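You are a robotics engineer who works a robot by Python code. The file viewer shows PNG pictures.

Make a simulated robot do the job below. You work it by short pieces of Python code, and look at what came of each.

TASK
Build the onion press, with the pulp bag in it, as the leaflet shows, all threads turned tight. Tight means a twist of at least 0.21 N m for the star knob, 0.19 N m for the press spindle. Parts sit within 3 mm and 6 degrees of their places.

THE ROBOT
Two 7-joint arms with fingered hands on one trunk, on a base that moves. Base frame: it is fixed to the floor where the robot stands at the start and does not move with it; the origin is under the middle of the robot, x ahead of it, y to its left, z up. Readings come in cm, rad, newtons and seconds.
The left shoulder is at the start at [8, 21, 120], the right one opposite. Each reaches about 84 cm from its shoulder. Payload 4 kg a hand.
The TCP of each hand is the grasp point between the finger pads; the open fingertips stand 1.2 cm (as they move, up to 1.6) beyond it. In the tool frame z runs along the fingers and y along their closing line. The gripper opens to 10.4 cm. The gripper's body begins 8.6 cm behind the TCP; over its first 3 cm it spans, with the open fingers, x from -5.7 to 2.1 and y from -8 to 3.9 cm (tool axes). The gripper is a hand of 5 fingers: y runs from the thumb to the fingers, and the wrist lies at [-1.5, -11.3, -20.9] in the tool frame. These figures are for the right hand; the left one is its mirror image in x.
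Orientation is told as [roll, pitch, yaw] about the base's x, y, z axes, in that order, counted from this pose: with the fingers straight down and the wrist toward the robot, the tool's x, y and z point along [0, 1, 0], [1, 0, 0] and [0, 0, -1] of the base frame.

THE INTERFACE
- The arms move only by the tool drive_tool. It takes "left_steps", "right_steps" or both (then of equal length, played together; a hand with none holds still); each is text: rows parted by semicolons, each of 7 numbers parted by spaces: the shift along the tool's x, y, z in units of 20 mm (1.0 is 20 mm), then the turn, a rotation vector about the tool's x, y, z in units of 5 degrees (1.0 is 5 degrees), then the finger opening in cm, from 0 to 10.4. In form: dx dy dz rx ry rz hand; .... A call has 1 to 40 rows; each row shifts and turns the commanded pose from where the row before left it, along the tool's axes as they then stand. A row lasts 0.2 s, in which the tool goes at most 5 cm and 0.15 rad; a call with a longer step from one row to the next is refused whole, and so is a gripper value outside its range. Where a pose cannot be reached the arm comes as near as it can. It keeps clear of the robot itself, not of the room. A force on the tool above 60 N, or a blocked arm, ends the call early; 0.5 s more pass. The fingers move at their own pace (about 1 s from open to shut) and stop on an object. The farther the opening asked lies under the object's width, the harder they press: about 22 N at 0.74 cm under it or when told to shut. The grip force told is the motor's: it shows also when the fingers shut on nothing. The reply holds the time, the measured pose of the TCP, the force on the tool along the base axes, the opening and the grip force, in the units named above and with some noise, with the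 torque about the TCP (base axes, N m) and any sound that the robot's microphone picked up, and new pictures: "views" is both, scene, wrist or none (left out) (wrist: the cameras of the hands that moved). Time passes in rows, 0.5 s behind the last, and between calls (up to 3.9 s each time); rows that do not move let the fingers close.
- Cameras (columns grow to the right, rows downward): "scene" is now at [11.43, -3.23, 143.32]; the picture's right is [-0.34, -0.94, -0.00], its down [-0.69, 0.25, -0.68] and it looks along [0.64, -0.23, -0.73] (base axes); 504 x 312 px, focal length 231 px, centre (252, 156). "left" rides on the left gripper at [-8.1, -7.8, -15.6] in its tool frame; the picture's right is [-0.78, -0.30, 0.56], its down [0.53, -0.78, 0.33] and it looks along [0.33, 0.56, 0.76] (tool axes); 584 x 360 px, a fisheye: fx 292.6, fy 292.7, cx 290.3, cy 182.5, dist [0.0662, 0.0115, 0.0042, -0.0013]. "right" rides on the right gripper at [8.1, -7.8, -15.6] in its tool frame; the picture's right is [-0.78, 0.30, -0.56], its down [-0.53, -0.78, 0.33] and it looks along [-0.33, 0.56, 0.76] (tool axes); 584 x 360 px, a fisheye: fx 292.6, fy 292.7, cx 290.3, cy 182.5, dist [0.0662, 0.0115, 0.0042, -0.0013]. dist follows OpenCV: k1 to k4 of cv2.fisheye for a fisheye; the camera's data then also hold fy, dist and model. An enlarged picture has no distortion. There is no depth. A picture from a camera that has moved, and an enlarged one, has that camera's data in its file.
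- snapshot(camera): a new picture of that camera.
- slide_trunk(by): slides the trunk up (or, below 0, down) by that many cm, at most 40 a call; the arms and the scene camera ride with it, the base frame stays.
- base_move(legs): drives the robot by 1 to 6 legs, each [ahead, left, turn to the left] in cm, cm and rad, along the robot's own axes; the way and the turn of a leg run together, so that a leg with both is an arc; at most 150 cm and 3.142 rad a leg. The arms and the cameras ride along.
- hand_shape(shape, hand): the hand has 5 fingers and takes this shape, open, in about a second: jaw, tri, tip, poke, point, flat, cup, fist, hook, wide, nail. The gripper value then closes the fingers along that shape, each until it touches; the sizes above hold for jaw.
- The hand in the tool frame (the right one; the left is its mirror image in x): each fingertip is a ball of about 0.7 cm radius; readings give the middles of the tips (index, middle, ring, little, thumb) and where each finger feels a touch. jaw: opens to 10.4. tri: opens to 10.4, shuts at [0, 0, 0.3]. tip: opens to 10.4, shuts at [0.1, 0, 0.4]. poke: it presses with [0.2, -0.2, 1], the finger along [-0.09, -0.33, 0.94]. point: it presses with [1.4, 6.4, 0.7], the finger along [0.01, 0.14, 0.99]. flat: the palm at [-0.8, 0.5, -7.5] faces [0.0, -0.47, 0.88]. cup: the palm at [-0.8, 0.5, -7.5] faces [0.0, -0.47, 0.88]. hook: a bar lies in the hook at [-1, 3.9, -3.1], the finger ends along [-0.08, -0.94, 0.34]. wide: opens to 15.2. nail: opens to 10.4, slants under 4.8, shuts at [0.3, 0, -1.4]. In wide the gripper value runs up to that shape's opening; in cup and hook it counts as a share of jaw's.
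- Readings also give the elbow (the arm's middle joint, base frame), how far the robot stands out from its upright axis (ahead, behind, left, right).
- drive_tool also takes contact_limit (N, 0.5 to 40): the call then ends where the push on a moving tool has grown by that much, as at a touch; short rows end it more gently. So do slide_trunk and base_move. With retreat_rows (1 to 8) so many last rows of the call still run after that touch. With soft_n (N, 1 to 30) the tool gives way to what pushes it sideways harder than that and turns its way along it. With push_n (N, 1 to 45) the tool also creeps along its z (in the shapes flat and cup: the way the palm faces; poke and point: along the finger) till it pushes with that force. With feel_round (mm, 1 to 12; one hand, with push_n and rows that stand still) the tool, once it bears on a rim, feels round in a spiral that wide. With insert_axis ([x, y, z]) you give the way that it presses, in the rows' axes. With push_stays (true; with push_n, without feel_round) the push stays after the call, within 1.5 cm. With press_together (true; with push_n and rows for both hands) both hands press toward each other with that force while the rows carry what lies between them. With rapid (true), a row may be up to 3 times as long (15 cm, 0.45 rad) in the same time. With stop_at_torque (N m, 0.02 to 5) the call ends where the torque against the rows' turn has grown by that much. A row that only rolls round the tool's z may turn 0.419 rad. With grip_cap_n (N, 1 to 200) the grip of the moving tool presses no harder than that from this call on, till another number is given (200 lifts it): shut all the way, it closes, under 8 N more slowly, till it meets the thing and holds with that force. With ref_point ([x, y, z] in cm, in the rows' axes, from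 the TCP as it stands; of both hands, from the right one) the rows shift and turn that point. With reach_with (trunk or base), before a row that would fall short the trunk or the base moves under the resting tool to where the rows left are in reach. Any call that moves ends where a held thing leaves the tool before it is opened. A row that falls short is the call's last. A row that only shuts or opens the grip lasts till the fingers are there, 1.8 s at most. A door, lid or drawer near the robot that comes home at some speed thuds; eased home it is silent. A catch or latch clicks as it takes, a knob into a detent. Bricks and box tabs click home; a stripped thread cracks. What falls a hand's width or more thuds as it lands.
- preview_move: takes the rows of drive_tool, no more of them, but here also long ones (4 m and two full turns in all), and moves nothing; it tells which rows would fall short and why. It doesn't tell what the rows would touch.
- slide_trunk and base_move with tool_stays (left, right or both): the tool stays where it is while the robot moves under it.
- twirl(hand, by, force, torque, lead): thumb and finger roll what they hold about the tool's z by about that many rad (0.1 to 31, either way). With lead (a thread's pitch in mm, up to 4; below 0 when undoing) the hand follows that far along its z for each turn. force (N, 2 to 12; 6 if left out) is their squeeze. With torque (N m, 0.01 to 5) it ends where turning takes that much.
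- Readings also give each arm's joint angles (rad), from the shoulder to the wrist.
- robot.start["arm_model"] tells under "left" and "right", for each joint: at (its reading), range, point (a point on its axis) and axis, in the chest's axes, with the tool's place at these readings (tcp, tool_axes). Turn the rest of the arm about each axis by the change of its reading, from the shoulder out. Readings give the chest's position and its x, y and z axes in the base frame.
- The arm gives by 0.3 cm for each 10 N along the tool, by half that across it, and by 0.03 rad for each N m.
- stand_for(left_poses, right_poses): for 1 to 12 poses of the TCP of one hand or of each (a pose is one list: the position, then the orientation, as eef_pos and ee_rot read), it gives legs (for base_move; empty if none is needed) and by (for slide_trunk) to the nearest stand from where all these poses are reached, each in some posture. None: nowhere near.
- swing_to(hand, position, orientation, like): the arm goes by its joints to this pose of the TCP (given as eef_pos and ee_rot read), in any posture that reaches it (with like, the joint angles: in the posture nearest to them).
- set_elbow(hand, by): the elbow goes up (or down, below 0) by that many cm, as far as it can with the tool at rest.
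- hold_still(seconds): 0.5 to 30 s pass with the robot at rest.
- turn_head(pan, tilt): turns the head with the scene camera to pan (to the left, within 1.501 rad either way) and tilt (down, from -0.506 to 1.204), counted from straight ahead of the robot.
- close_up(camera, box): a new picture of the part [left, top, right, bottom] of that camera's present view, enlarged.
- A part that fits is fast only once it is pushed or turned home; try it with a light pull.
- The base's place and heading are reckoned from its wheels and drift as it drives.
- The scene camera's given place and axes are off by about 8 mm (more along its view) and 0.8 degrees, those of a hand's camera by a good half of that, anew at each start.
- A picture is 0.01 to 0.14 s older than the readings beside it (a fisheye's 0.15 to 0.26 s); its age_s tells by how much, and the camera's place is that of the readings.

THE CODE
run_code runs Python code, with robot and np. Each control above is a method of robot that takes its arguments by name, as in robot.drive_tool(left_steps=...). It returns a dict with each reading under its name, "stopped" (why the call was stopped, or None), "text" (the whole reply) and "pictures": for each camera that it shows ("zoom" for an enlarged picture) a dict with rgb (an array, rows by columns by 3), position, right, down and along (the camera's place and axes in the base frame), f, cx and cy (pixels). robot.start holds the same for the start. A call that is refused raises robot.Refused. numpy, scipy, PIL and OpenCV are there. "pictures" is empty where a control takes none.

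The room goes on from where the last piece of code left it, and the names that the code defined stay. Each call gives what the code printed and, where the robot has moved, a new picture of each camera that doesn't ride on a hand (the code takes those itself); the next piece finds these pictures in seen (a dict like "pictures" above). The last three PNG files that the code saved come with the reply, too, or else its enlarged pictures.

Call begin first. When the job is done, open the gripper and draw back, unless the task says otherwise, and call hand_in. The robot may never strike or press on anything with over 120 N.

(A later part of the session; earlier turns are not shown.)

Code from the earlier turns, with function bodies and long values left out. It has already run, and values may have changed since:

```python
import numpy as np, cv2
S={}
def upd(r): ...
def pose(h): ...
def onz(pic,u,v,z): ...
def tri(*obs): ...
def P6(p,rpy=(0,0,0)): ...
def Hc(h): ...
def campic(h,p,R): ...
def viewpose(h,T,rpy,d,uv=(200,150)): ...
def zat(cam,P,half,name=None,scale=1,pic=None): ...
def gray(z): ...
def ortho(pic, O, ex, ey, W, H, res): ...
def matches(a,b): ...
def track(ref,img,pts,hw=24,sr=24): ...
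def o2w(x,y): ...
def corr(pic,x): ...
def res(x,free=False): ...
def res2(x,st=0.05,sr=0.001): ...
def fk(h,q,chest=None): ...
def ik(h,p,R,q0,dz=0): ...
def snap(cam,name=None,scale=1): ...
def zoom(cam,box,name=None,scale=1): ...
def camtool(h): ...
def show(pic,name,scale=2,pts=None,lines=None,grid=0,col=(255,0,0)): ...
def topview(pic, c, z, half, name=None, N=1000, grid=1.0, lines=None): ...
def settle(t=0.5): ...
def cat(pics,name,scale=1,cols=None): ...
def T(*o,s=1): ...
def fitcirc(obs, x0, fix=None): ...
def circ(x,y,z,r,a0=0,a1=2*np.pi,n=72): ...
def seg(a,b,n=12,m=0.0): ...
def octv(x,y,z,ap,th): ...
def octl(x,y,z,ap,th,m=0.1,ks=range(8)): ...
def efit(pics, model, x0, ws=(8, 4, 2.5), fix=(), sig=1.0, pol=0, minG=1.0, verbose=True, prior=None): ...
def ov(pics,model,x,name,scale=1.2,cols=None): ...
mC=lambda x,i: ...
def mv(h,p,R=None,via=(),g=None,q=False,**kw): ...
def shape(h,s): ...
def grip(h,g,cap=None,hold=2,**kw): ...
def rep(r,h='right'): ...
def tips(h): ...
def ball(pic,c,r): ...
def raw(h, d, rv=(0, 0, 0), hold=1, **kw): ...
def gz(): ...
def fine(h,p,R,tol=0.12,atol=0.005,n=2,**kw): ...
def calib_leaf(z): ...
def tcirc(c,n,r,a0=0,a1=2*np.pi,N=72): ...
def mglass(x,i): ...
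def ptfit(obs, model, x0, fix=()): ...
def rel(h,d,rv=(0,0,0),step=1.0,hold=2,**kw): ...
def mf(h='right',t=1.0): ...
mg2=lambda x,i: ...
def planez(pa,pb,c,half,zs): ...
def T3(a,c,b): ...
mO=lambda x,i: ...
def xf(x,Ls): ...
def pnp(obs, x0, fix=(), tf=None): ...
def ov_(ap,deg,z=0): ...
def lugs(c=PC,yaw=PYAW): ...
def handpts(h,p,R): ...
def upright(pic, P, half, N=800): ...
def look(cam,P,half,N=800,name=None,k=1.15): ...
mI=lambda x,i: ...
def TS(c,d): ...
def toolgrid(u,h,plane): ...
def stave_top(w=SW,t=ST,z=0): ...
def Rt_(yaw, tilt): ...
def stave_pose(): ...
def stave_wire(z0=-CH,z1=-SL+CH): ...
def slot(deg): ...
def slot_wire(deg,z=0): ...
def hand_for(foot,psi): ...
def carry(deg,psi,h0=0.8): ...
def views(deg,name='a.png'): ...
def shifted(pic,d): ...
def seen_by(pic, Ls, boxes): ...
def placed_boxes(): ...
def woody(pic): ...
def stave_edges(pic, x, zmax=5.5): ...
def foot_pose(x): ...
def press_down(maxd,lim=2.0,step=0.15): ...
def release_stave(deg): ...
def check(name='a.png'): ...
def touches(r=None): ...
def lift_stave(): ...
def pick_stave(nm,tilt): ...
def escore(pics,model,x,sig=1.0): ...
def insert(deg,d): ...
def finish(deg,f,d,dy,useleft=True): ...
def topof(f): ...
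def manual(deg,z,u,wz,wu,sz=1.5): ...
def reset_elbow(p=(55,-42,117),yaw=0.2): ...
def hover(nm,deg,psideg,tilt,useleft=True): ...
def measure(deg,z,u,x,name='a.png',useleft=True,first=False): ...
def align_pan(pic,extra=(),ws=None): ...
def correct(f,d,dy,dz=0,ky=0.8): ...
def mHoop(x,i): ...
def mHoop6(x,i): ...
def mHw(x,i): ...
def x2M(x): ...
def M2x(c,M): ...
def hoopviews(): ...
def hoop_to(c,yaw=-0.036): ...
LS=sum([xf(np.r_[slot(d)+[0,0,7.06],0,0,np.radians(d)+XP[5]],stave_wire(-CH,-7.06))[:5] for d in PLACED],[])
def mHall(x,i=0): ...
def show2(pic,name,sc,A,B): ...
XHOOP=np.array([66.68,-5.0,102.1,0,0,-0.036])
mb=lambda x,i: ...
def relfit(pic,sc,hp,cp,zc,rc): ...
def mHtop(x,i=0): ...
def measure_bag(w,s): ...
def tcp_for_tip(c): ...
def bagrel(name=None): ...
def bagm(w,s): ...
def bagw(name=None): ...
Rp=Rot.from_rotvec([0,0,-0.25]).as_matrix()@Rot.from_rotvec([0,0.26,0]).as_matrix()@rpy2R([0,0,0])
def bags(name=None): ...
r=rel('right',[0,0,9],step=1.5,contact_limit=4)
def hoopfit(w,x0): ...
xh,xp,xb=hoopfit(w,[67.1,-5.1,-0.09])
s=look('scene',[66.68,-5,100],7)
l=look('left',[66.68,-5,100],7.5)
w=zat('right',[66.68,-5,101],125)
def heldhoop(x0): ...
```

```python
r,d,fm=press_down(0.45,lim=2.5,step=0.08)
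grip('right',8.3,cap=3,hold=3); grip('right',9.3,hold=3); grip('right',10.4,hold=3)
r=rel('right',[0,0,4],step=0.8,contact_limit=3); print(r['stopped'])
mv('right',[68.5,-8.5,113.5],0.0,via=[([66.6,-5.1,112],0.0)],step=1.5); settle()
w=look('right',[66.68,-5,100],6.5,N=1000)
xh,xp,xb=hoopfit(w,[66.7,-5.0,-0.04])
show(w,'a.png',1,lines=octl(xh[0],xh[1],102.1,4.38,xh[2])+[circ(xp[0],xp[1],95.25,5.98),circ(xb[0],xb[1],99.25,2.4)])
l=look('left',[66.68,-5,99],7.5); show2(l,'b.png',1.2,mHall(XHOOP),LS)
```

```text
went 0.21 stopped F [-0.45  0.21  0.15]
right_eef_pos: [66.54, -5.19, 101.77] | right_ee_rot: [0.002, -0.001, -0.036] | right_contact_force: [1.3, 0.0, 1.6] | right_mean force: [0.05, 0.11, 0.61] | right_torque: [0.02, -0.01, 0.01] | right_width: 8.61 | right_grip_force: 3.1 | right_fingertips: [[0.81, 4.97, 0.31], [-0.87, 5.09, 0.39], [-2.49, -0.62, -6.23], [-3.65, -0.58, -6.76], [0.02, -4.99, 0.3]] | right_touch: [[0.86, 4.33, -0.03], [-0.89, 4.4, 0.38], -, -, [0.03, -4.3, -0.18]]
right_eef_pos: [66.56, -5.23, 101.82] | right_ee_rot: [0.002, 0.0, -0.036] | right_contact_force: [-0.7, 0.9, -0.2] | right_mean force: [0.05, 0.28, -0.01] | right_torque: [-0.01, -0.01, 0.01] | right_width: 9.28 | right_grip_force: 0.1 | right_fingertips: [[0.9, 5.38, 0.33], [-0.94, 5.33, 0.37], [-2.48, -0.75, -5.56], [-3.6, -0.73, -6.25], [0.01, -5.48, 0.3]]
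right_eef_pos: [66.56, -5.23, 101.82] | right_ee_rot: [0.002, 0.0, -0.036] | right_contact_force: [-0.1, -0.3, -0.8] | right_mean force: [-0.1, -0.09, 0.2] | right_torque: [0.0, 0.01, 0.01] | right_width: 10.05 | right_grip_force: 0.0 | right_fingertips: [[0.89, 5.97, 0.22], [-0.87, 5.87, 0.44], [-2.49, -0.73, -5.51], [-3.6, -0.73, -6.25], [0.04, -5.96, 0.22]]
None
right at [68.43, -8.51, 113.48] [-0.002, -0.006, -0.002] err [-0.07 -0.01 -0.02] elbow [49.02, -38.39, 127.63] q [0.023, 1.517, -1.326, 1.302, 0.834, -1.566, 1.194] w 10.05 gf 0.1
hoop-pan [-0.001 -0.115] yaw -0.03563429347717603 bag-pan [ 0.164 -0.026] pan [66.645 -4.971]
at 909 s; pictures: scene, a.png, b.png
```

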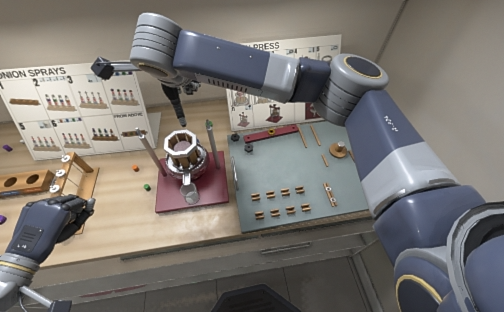

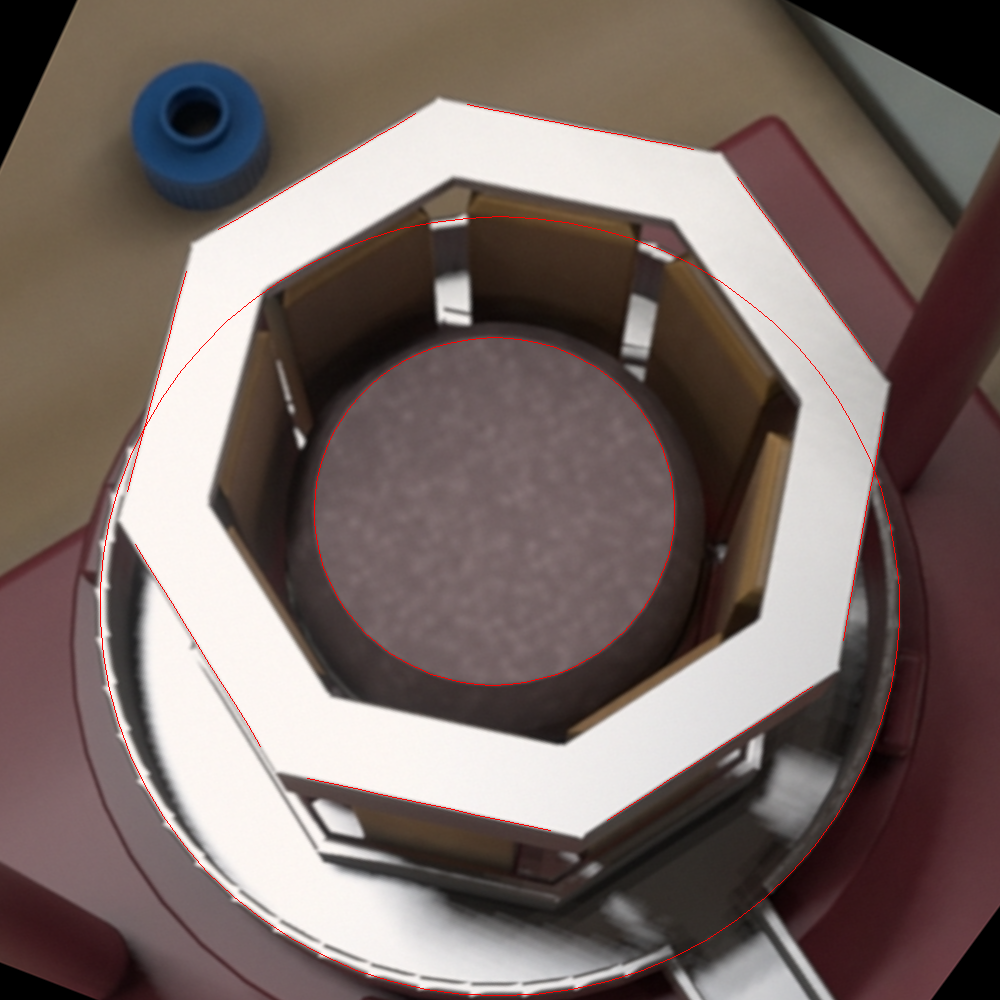

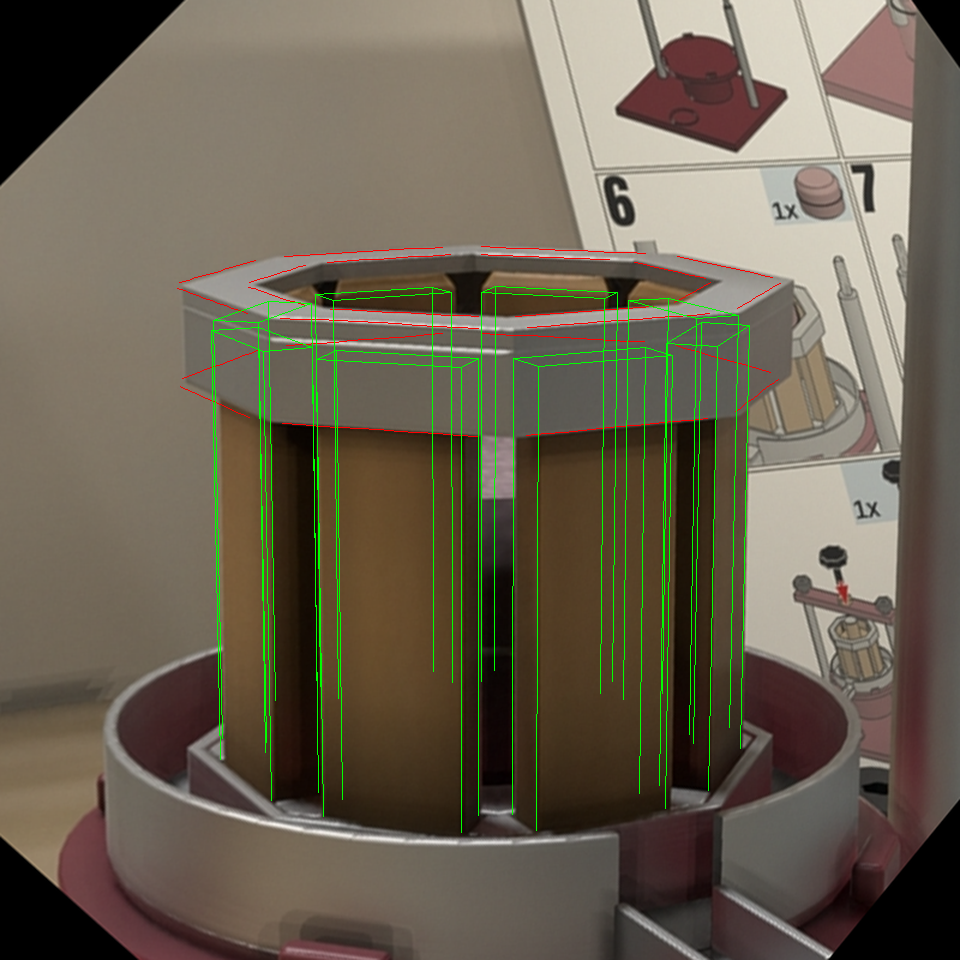

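```python
w2=look('right',[66.68,-5,97],9,N=1100)
xb=efit([w2],lambda x,i:[circ(x[0],x[1],99.25,x[2])],[66.8,-5,2.4],ws=(8,4,2))
xpl=efit([w2],lambda x,i:[circ(x[0],x[1],93.05,x[2],1.2,2.6),circ(x[0],x[1],93.05,x[2],-2.8,-2.1)],[66.62,-5.0,6.8],ws=(8,5,3,2))
xpn=efit([w2],lambda x,i:[circ(x[0],x[1],95.25,x[2],1.3,2.9),circ(x[0],x[1],95.25,x[2],-2.9,-1.9)],[66.68,-5.0,6.0],ws=(5,3,2))
xhh=efit([w2],lambda x,i:octl(x[0],x[1],102.1,x[3],x[2]),[66.65,-5.1,-0.036,4.38],ws=(8,4,2))
show(w2,'a.png',1,lines=[circ(xb[0],xb[1],99.25,xb[2]),circ(xpl[0],xpl[1],93.05,xpl[2]),circ(xpn[0],xpn[1],95.25,xpn[2])])
s=look('scene',[66.68,-5,97],9,N=1100)
xb=efit([s],lambda x,i:[circ(x[0],x[1],99.25,x[2],-1.5,2.0)],[66.8,-5.1,2.4],ws=(8,4,2))
xpl=efit([s],lambda x,i:[circ(x[0],x[1],93.05,x[2],1.5,2.9),circ(x[0],x[1],93.05,x[2],-2.8,-1.2)],[66.62,-5.1,6.8],ws=(8,5,3,2))
xpn=efit([s],lambda x,i:[circ(x[0],x[1],95.25,x[2],1.2,2.9),circ(x[0],x[1],95.25,x[2],-2.8,-0.9)],[66.68,-5.1,6.0],ws=(5,3,2))
xhh=efit([s],lambda x,i:octl(x[0],x[1],102.1,x[3],x[2]),[66.65,-5.2,-0.036,4.38],ws=(8,4,2))
show(s,'b.png',1,lines=[circ(xb[0],xb[1],99.25,xb[2]),circ(xpl[0],xpl[1],93.05,xpl[2]),circ(xpn[0],xpn[1],95.25,xpn[2])])
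```

```text
fit [66.814 -5.015  2.419] n 72 med px 0.04 inl 1.00
fit [66.583 -4.952  6.743] n 142 med px 0.23 inl 1.00
fit [66.674 -4.99   5.995] n 140 med px 0.53 inl 0.84
fit [66.653 -5.094 -0.038  4.391] n 80 med px 0.22 inl 0.95
fit [66.802 -5.115  2.401] n 70 med px 0.23 inl 0.99
fit [66.548 -5.069  6.713] n 136 med px 0.30 inl 0.96
fit [66.628 -5.081  5.952] n 142 med px 0.24 inl 0.96
fit [66.628 -5.181 -0.034  4.368] n 80 med px 0.26 inl 1.00
at 909 s; pictures: a.png, b.png
```

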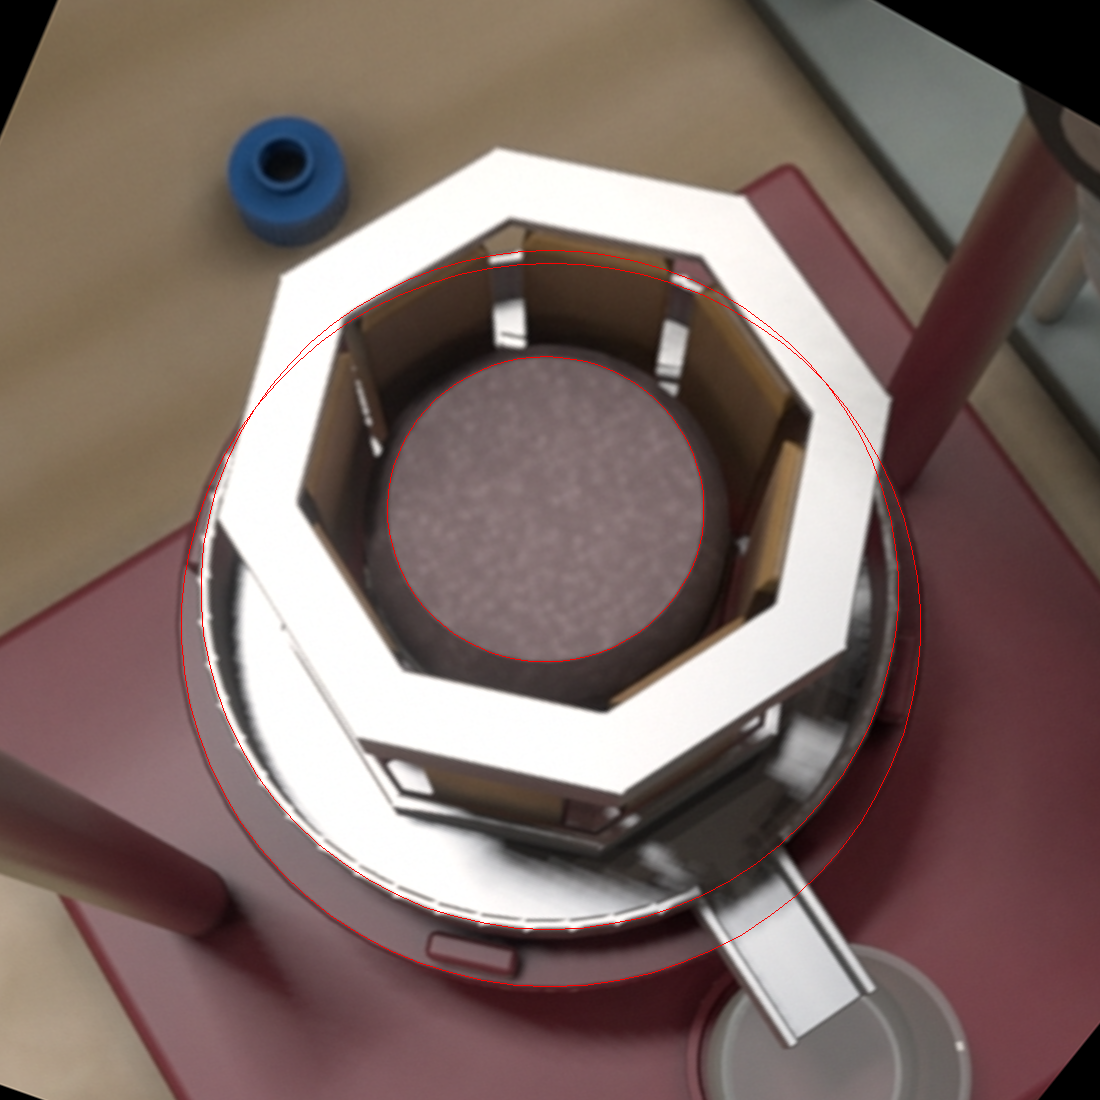

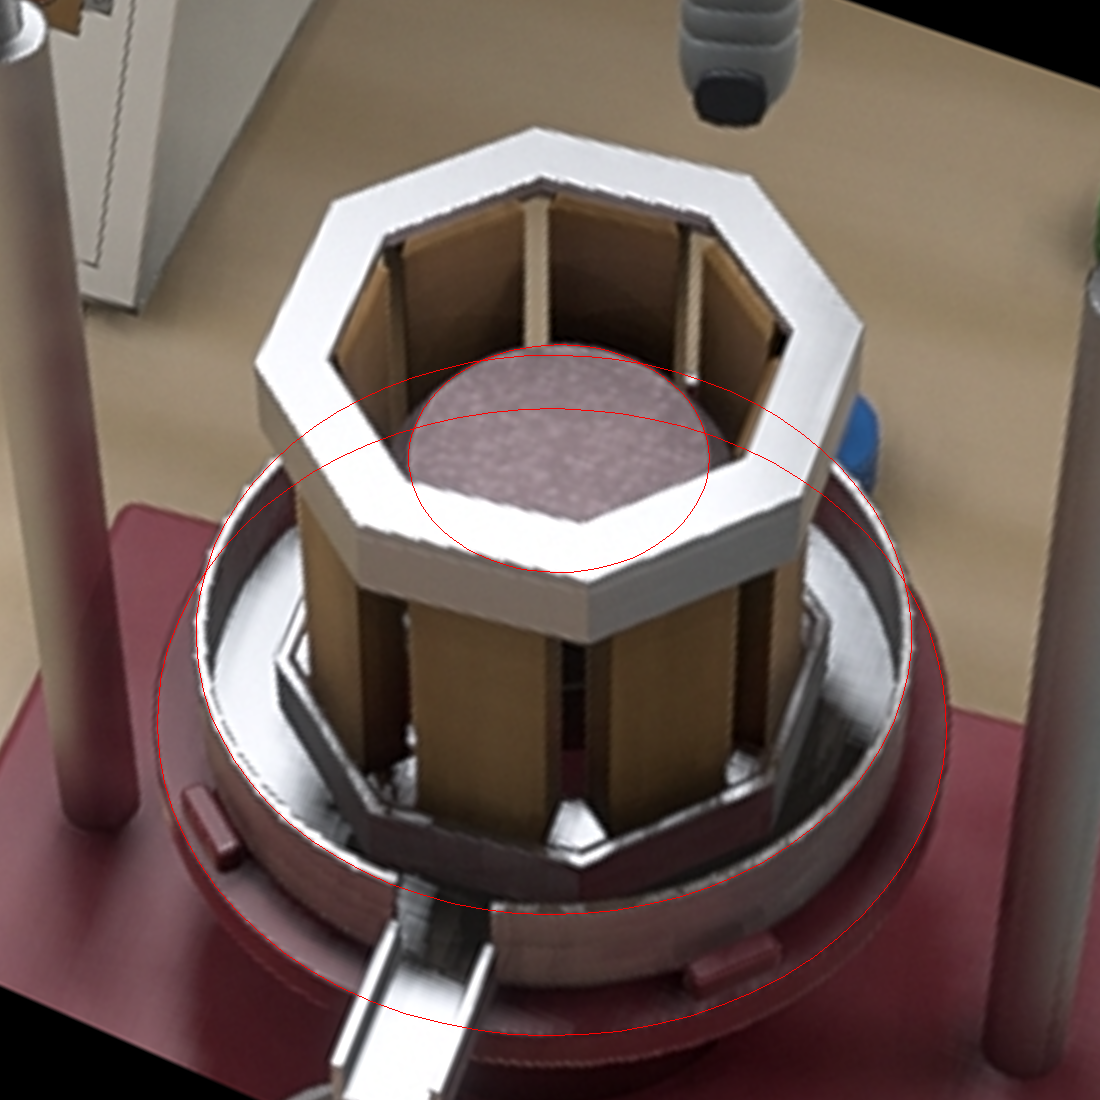

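```python
mv('right',tcp_for_tip([67.0,-4.95,113]),Rp,step=1.5,astep=0.08,contact_limit=4)
mv('right',tcp_for_tip([67.0,-4.95,103.2]),Rp,step=1.2,contact_limit=3)
r,d,fm=press_down(2.75,lim=2.5,step=0.25); print(tips('right')[4])
for i in range(8):
    r=raw('right',[0,0,-0.08],hold=3); F=np.array(r['right_mean force']); print(r['right_eef_pos'],F,r.get('right_touch'),r['right_fingertips'][4])
    if F[2]>2.3: break
BGA=np.array([66.8,-5.12]); BGA,i2=bags('a.png')
```

```text
right at [72.46, -6.42, 111.66] [-0.003, 0.26, -0.252] err [-0.102 -0.05   0.032] elbow [49.32, -30.3, 128.81] q [-0.244, 1.557, -1.237, 0.668, 0.948, -1.593, 1.1] w 10.05 gf 0.1
right at [72.57, -6.36, 101.76] [-0.002, 0.259, -0.247] err [ 0.008  0.01  -0.068] elbow [48.68, -30.8, 124.22] q [-0.234, 1.396, -1.319, 0.67, 0.913, -1.422, 1.15] w 10.05 gf 0.0
went 2.75 free F [ 0.05  0.09 -0.38]
[ 66.85   -5.004 100.324]
[72.56, -6.4, 98.86] [ 0.22 -0.29  0.23] None [0.04, -5.96, 0.22]
[72.56, -6.4, 98.86] [ 0.47 -0.31  0.09] None [0.04, -5.96, 0.22]
[72.69, -6.27, 98.83] [ 0.25 -0.28  0.69] [None, None, None, None, [-0.03, -5.84, 0.8]] [-0.05, -6.0, 0.14]
[72.53, -6.32, 98.61] [ 0.47 -0.21  1.46] None [0.11, -6.05, -0.01]
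[72.49, -6.28, 98.58] [-0.42  0.38  1.4 ] [None, None, None, None, [0.11, -5.82, 0.75]] [-0.08, -5.97, -0.02]
[72.6, -6.32, 98.51] [ 0.25 -0.15  0.64] [None, None, None, None, [-0.13, -6.28, 0.57]] [-0.04, -6.3, -0.16]
[72.5, -6.46, 98.34] [-0.08 -0.18  0.89] [None, None, None, None, [0.02, -6.15, 0.63]] [-0.04, -6.37, -0.15]
[72.5, -6.43, 98.29] [0.42 0.36 0.98] [None, None, None, None, [0.06, -6.14, 0.49]] [0.05, -6.36, -0.17]
scene hoop [66.753 -5.265] bag [66.623 -5.098] pan [66.671 -5.085]
at 930 s; pictures: scene, a.png
```

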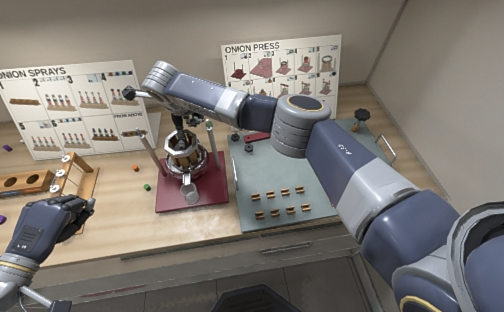

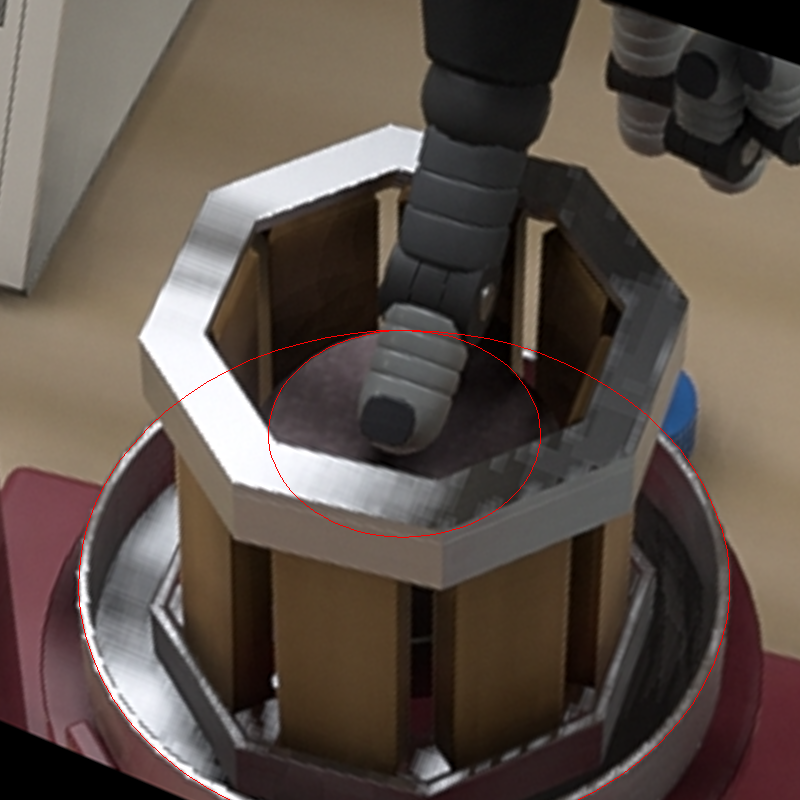

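```python
r=raw('right',[-0.15,0,0.5],hold=2); print(r['right_mean force'] if 'right_mean force' in r else '',S['right_fingertips'][4])
r=rel('right',[0,0,4],step=0.6,contact_limit=3); print(r['stopped'])
r=rel('right',[0,0,9],step=1.5,contact_limit=4); print(r['stopped'])
mv('right',[68.5,-8.5,113.5],0.0,step=1.5,astep=0.08); settle()
def allm():
    w2=look('right',[66.68,-5,97],9,N=1100); s=look('scene',[66.68,-5,97],9,N=1100)
    for pic,dy,ab,a1,a2 in ((w2,0,(0,6.283),[(1.2,2.6),(-2.8,-2.1)],[(1.3,2.9),(-2.9,-1.9)]),(s,-0.1,(-1.5,2.0),[(1.5,2.9),(-2.8,-1.2)],[(1.2,2.9),(-2.8,-0.9)])):
        xb=efit([pic],lambda x,i:[circ(x[0],x[1],99.25,x[2],*ab)],[66.65,-5+dy,2.4],ws=(12,8,4,2),verbose=False)
        xpl=efit([pic],lambda x,i:[circ(x[0],x[1],93.05,x[2],*a) for a in a1],[66.6,-5.0+dy,6.73],ws=(8,5,3,2),verbose=False)
        xpn=efit([pic],lambda x,i:[circ(x[0],x[1],95.25,x[2],*a) for a in a2],[66.68,-5.0+dy,5.97],ws=(5,3,2),verbose=False)
        xhh=efit([pic],lambda x,i:octl(x[0],x[1],102.1,x[3],x[2]),[66.7,-5.1+dy,-0.036,4.38],ws=(12,8,4,2),verbose=False)
        print('plat',xpl,'rel: bag',xb[:2]-xpl[:2],'pan',xpn[:2]-xpl[:2],'hoop',xhh[:2]-xpl[:2],xhh[2:])
        show(pic,'a.png' if dy==0 else 'b.png',1,lines=[circ(xb[0],xb[1],99.25,xb[2]),circ(xpl[0],xpl[1],93.05,xpl[2])]+octl(xhh[0],xhh[1],102.1,xhh[3],xhh[2]))
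allm()
```

```text
[-0.37, -0.11, 0.2] [0.03, -6.13, 0.15]
None
None
right at [68.48, -8.51, 113.39] [0.0, 0.002, 0.004] err [-0.02 -0.01 -0.11] elbow [49.44, -38.46, 127.53] q [0.023, 1.515, -1.318, 1.292, 0.84, -1.564, 1.175] w 10.21 gf 0.1
plat [66.581 -4.909  6.729] rel: bag [ 0.038 -0.058] pan [-0.038 -0.056] hoop [ 0.107 -0.188] [-0.032  4.376]
plat [66.553 -5.071  6.714] rel: bag [ 0.07  -0.042] pan [ 0.081 -0.013] hoop [ 0.116 -0.157] [-0.03   4.368]
at 940 s; pictures: scene, a.png, b.png
```

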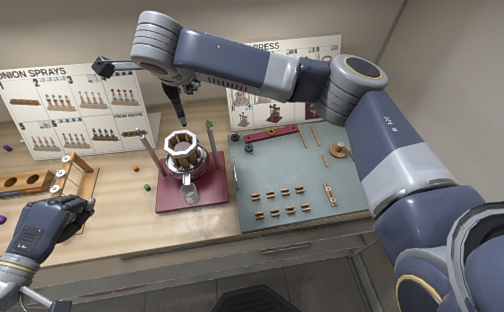

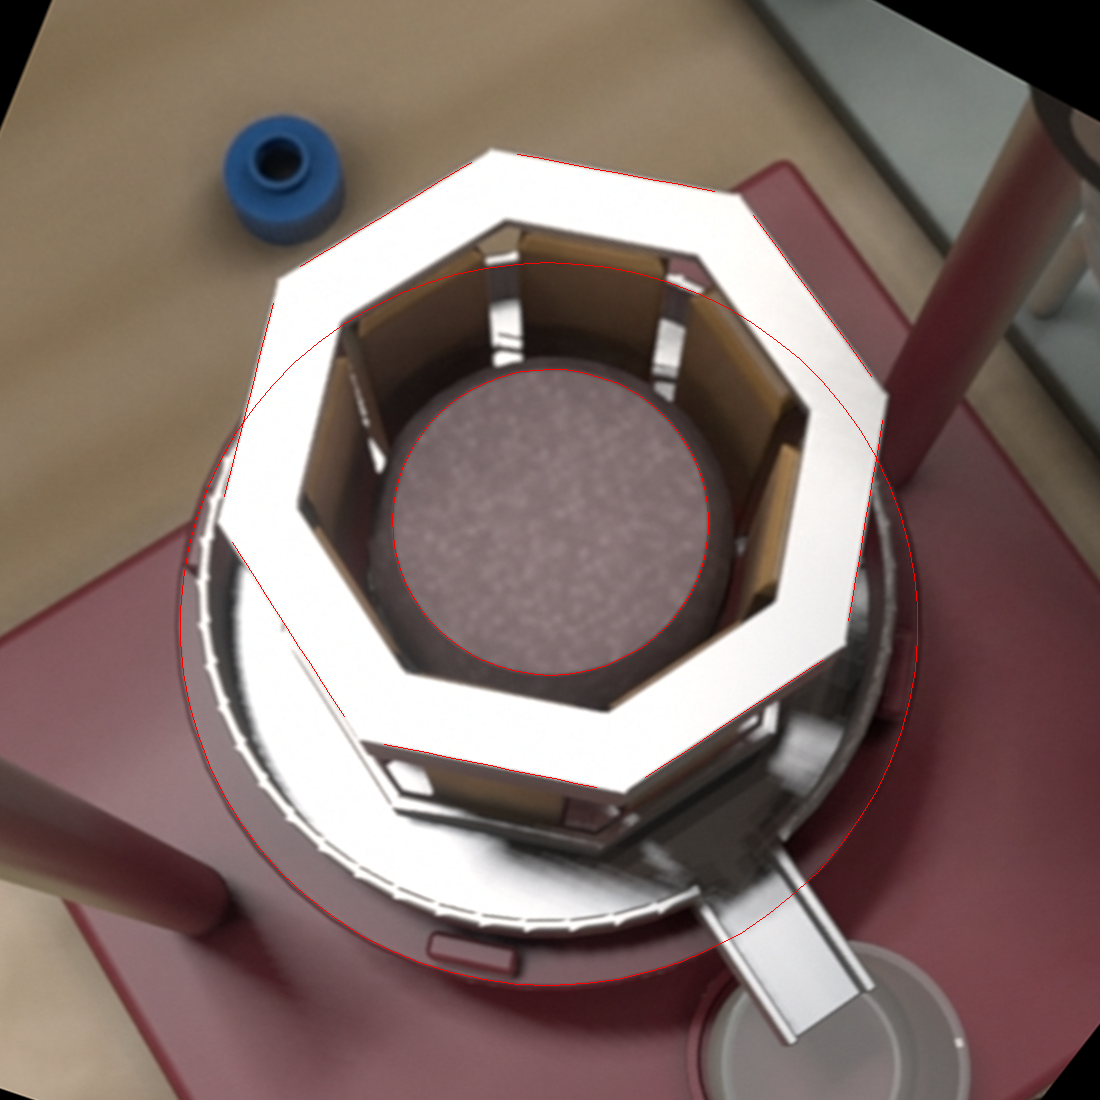

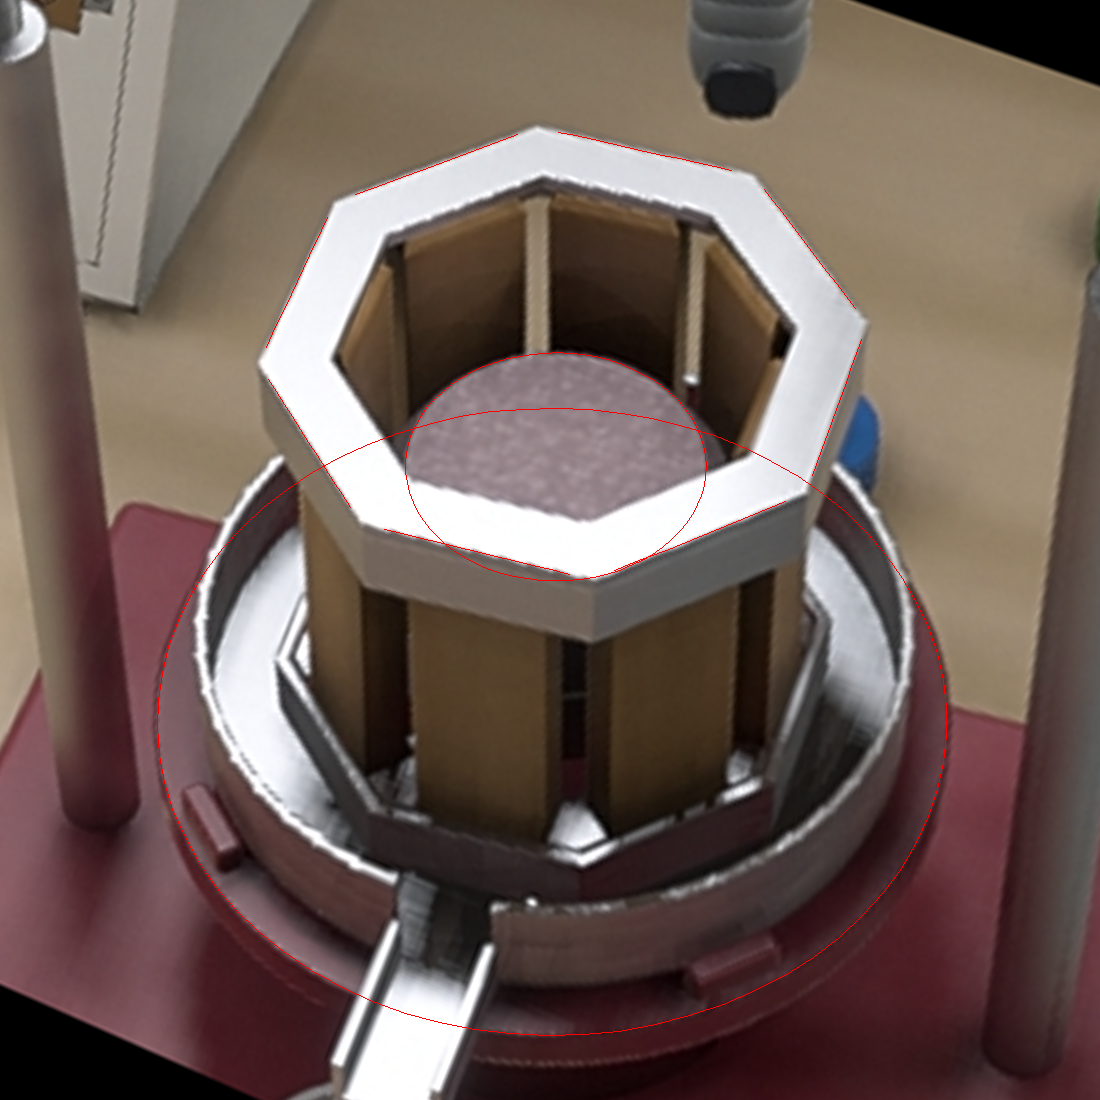

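```python
mv('right',[57,-20,113.5],0.0,via=[([59,-8,114],0.0)],step=2.5,g=6.0)
mv('right',[60,-45,108],0.0,step=2.5)
mv('right',[63,-58,99],0.0,step=2.5); settle()
pA_=look('right',[64.6,-55.7,88.3],5,name='a.png'); pS_=look('scene',[64.6,-55.7,88.3],5,name='b.png'); wr=snap('right','c.png',1.5)
```

```text
right at [57.03, -19.98, 113.71] [0.002, -0.002, 0.005] err [0.03 0.02 0.21] elbow [45.68, -50.23, 125.5] q [0.442, 1.452, -1.288, 1.976, 0.906, -1.778, 1.339] w 6.05 gf 0.0
right at [60.01, -45.13, 108.13] [0.005, 0.0, -0.001] err [ 0.01 -0.13  0.13] elbow [25.83, -63.74, 119.8] q [1.293, 1.25, -1.363, 1.936, 0.991, -1.319, 0.567] w 6.05 gf 0.1
right at [63.01, -57.95, 99.04] [-0.002, -0.001, -0.001] err [0.01 0.05 0.04] elbow [21.71, -63.0, 116.45] q [1.426, 1.119, -1.449, 1.527, 1.072, -1.012, 0.061] w 6.05 gf 0.2
at 951 s; pictures: scene, a.png, b.png, c.png
```

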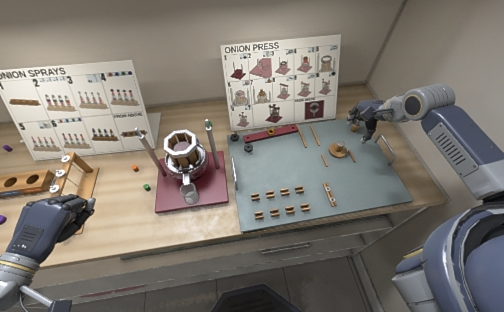

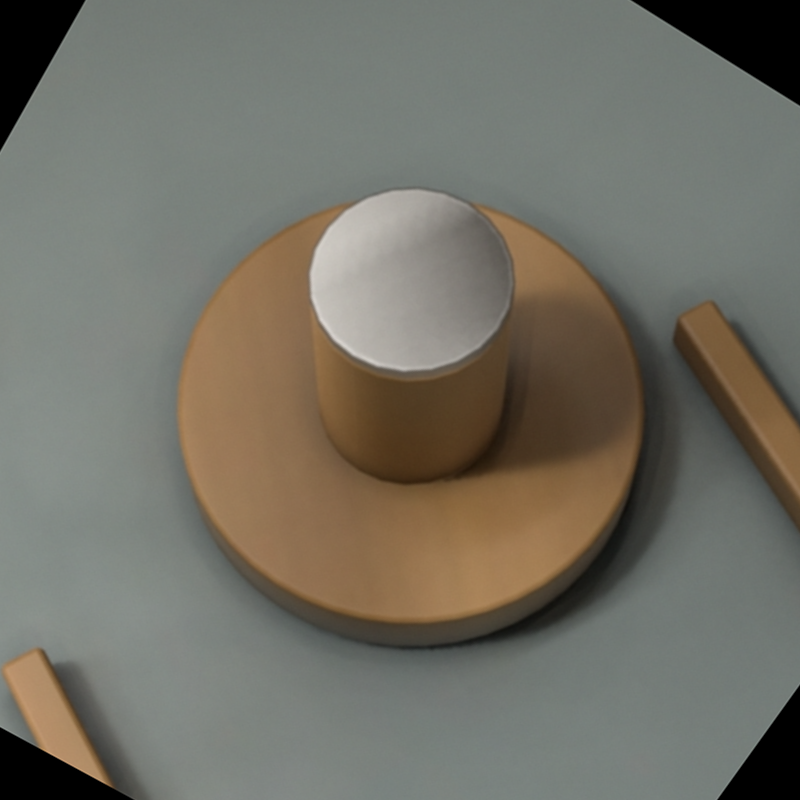

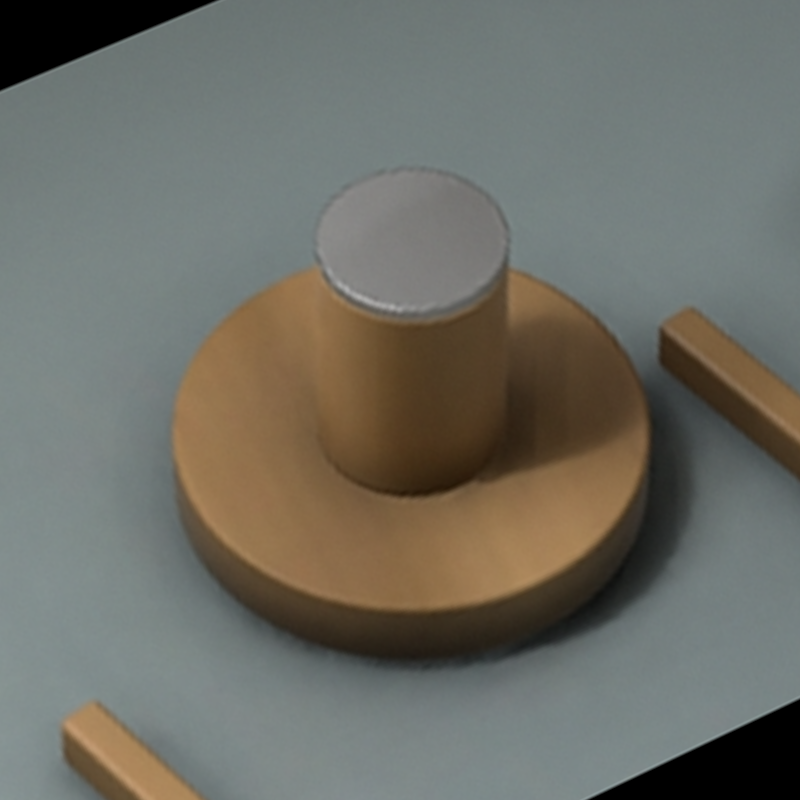

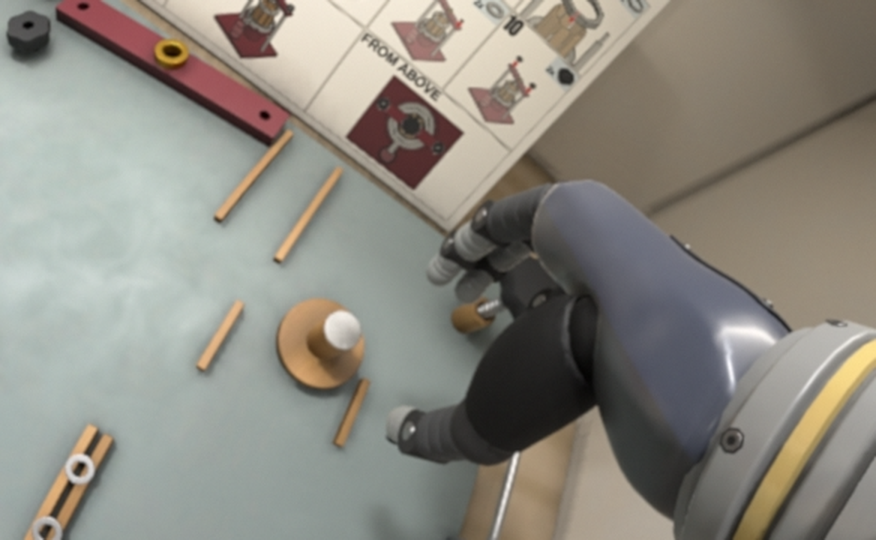

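```python
tp=fitcirc([(pA_,[(412,188),(310,281),(514,281),(412,372)],1),(pS_,[(412,168),(315,242),(510,240),(412,314)],1)],[64.6,-55.7,90.5,1.1]); print('cap',tp)
dk=fitcirc([(pA_,[(179,410),(643,412),(410,622),(245,560),(578,558),(250,252),(575,255)],1),(pS_,[(174,436),(650,432),(412,609),(245,559),(578,558),(250,301),(575,299)],1)],[64.6,-55.7,87.2,2.9]); print('disc',dk)
bt=fitcirc([(pA_,[(410,646)],1),(pS_,[(412,659)],1)],[64.6,-55.7,86.1,2.9],fix={0:dk[0],1:dk[1],3:dk[3]}); print(bt)
def mPl(x,i=0): return xf(x,[circ(0,0,0,1.19),circ(0,0,-3.4,2.93,1.2,5.0)])
```

```text
cap [ 64.888 -56.093  90.731   1.201   0.071]
disc [ 64.86  -56.072  87.318   3.018   0.076]
[ 64.86  -56.072  86.347   3.018   0.019]
at 951 s; pictures: none, as the robot has not moved
```

```python
mv('right',[64.87,-56.08,93.5],0.0,g=5.0,step=1.2,contact_limit=4); settle()
pB_=look('right',[64.87,-56.08,89],5)
xq=efit([pB_],lambda x,i:[circ(x[0],x[1],x[2],1.2),circ(x[0],x[1],x[2]-3.41,3.0,0.5,4.0)],[64.87,-56.08,90.73],ws=(14,8,4,2))
show(pB_,'a.png',1,lines=[circ(xq[0],xq[1],xq[2],1.2),circ(xq[0],xq[1],xq[2]-3.41,3.0)])
```

```text
right at [64.81, -56.05, 93.49] [-0.001, 0.001, -0.001] err [-0.06  0.03 -0.01] elbow [23.41, -61.11, 114.29] q [1.347, 1.03, -1.51, 1.429, 0.97, -0.904, 0.091] w 4.99 gf 0.1
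fit [ 64.756 -56.029  90.906] n 134 med px 0.51 inl 0.80
at 954 s; pictures: scene, a.png
```

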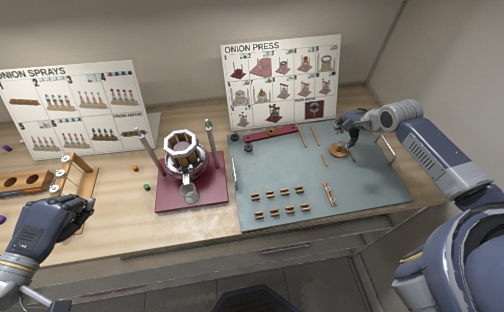

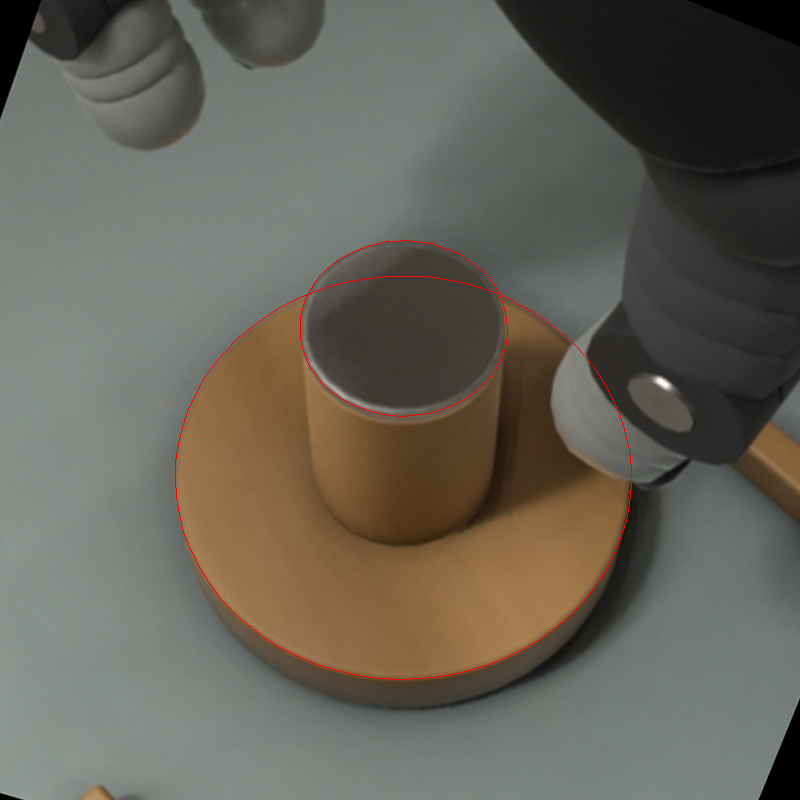

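```python
mv('right',[64.8,-56.04,90.3],0.0,step=0.8,contact_limit=3)
grip('right',3.0,cap=3,hold=3)
grip('right',2.0,cap=3,hold=4)
grip('right',1.2,cap=7,hold=4)
r=rel('right',[0,0,3],step=0.6); rep(r); print(mf())
p=pose('right')[0]
pB_=look('right',p+[0,0,-1.5],5,name='a.png'); pS_=look('scene',p+[0,0,-1.5],5,name='b.png')
```

```text
right at [64.87, -56.02, 90.24] [0.008, -0.003, 0.0] err [ 0.07  0.02 -0.06] elbow [23.56, -60.72, 112.91] q [1.347, 0.983, -1.545, 1.368, 0.962, -0.833, 0.056] w 4.99 gf 0.1
right_eef_pos: [64.87, -56.0, 90.23] | right_ee_rot: [0.008, -0.003, 0.0] | right_contact_force: [-0.3, -0.7, -0.3] | right_mean force: [0.07, -0.07, 0.2] | right_torque: [0.0, -0.04, 0.01] | right_width: 3.12 | right_grip_force: 0.0 | right_fingertips: [[0.87, 2.19, 0.38], [-0.9, 2.23, 0.43], [-2.56, -0.74, -5.57], [-3.6, -0.73, -6.25], [-0.01, -2.33, 0.4]]
right_eef_pos: [64.74, -56.03, 90.41] | right_ee_rot: [0.008, -0.003, 0.0] | right_contact_force: [0.1, -0.4, 0.3] | right_mean force: [-0.02, -0.15, -0.07] | right_torque: [0.01, -0.02, 0.01] | right_width: 2.13 | right_grip_force: 2.8 | right_fingertips: [[0.91, 1.76, 0.43], [-0.78, 1.65, 0.36], [-2.45, -0.59, -6.07], [-3.6, -0.71, -6.58], [-0.02, -1.66, 0.26]] | right_touch: [[0.61, 1.4, 0.44], [-0.64, 1.23, 0.46], -, -, [-0.02, -1.02, 0.25]]
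right_eef_pos: [64.74, -56.04, 90.4] | right_ee_rot: [0.008, -0.001, 0.0] | right_contact_force: [0.0, 1.4, -0.5] | right_mean force: [0.05, -0.1, 0.32] | right_torque: [0.02, 0.01, 0.01] | right_width: 2.04 | right_grip_force: 7.1 | right_fingertips: [[0.92, 1.75, 0.4], [-0.8, 1.67, 0.3], [-2.55, -0.42, -6.47], [-3.67, -0.63, -6.94], [0.02, -1.65, 0.29]] | right_touch: [[0.61, 1.26, 0.41], [-0.66, 1.24, 0.29], -, -, [0.04, -1.03, 0.3]]
right_eef_pos: [64.77, -56.04, 93.3] | right_ee_rot: [0.008, -0.001, 0.0] | right_contact_force: [0.7, 0.2, 0.2] | right_mean force: [-0.47, 0.05, -0.12] | right_torque: [-0.01, 0.01, -0.03] | right_width: 2.04 | right_grip_force: 7.0 | right_fingertips: [[0.92, 1.75, 0.4], [-0.8, 1.67, 0.3], [-2.55, -0.42, -6.47], [-3.67, -0.63, -6.94], [0.02, -1.65, 0.29]] | right_touch: [[0.57, 1.25, 0.42], [-0.57, 1.25, 0.33], -, -, [-0.09, -1.08, 0.3]]
[ 0.12  0.16 -0.44]
at 964 s; pictures: scene, a.png, b.png
```

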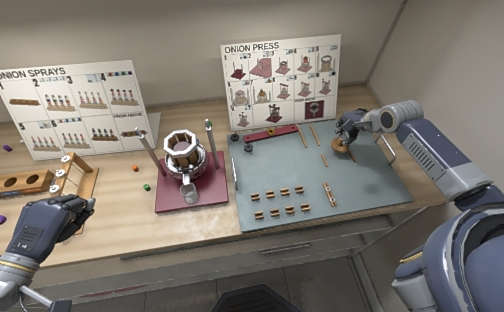

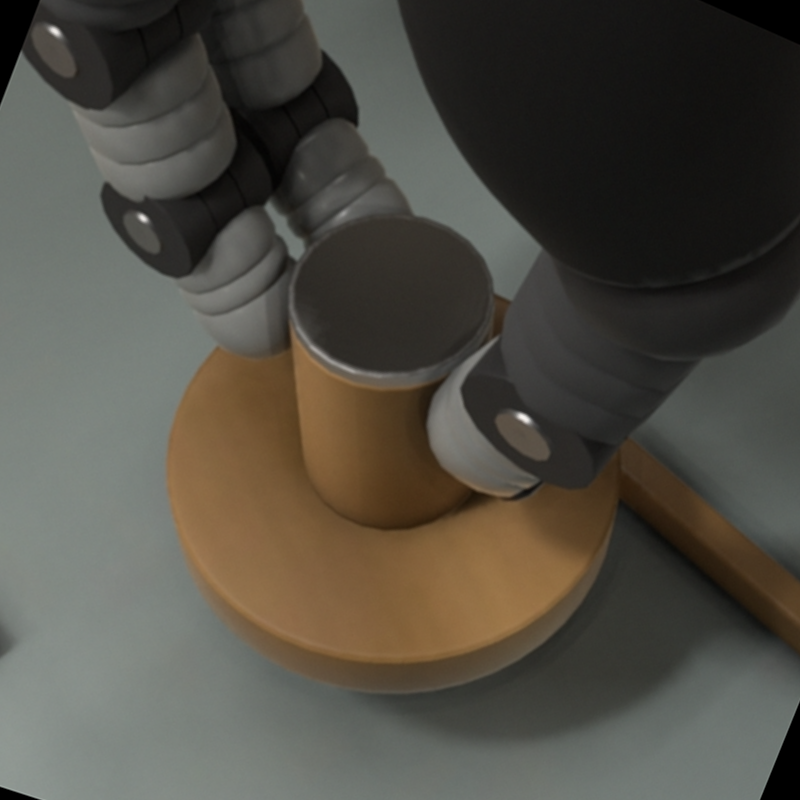

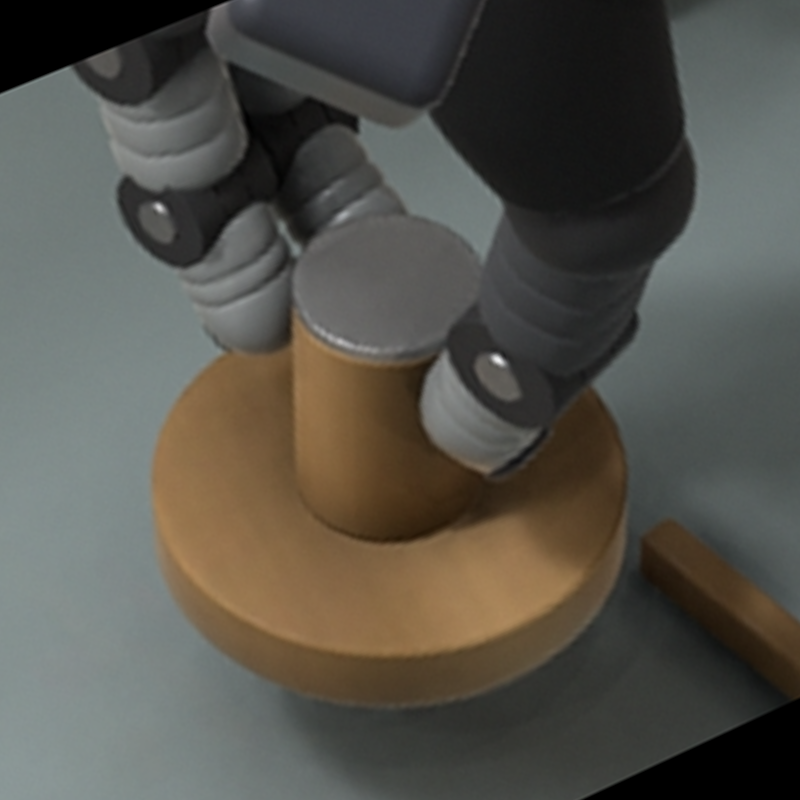

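```python
mv('right',[60,-45,110],0.0,via=[([64,-55,101],0.0)],step=2.2)
mv('right',[66.6,-5.05,114.5],0.1,via=[([56,-20,114.5],0.05),([59,-6,114.5],0.1)],step=2.2)
mv('right',[66.6,-5.05,106.8],0.1,step=1.2,contact_limit=3)
rep(settle())
l=look('left',[66.68,-5,104],6.5); w=look('right',[66.68,-5,103.5],6); s=look('scene',[66.68,-5,103.5],6.5)
show(l,'a.png',1.2); show(w,'b.png',1.2); show(s,'c.png',1.2)
```

```text
right at [60.01, -44.94, 110.0] [0.0, 0.002, 0.0] err [0.01 0.06 0.  ] elbow [26.3, -63.9, 120.76] q [1.276, 1.292, -1.312, 1.937, 1.038, -1.361, 0.571] w 2.04 gf 6.4
right at [66.57, -4.99, 114.49] [-0.001, 0.002, 0.101] err [-0.03  0.06 -0.01] elbow [49.97, -36.57, 129.05] q [-0.042, 1.567, -1.349, 1.285, 0.904, -1.536, 1.162] w 1.88 gf 6.2
right at [66.67, -5.01, 106.79] [-0.002, -0.003, 0.101] err [ 0.07  0.04 -0.01] elbow [49.41, -37.01, 125.12] q [-0.028, 1.417, -1.447, 1.3, 0.777, -1.422, 1.234] w 1.89 gf 5.6
right_eef_pos: [66.69, -5.02, 106.79] | right_ee_rot: [-0.004, -0.003, 0.101] | right_contact_force: [0.1, -0.3, 0.3] | right_mean force: [-0.1, 0.12, -0.33] | right_torque: [0.01, 0.0, -0.02] | right_width: 1.88 | right_grip_force: 6.4 | right_fingertips: [[0.86, 1.62, 0.43], [-0.91, 1.6, 0.46], [-2.46, -0.5, -6.52], [-3.72, -0.63, -6.97], [-0.03, -1.57, 0.32]] | right_touch: [[0.48, 1.26, 0.41], [-0.58, 1.21, 0.42], -, -, [-0.02, -0.93, 0.32]]
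at 978 s; pictures: scene, a.png, b.png, c.png
```

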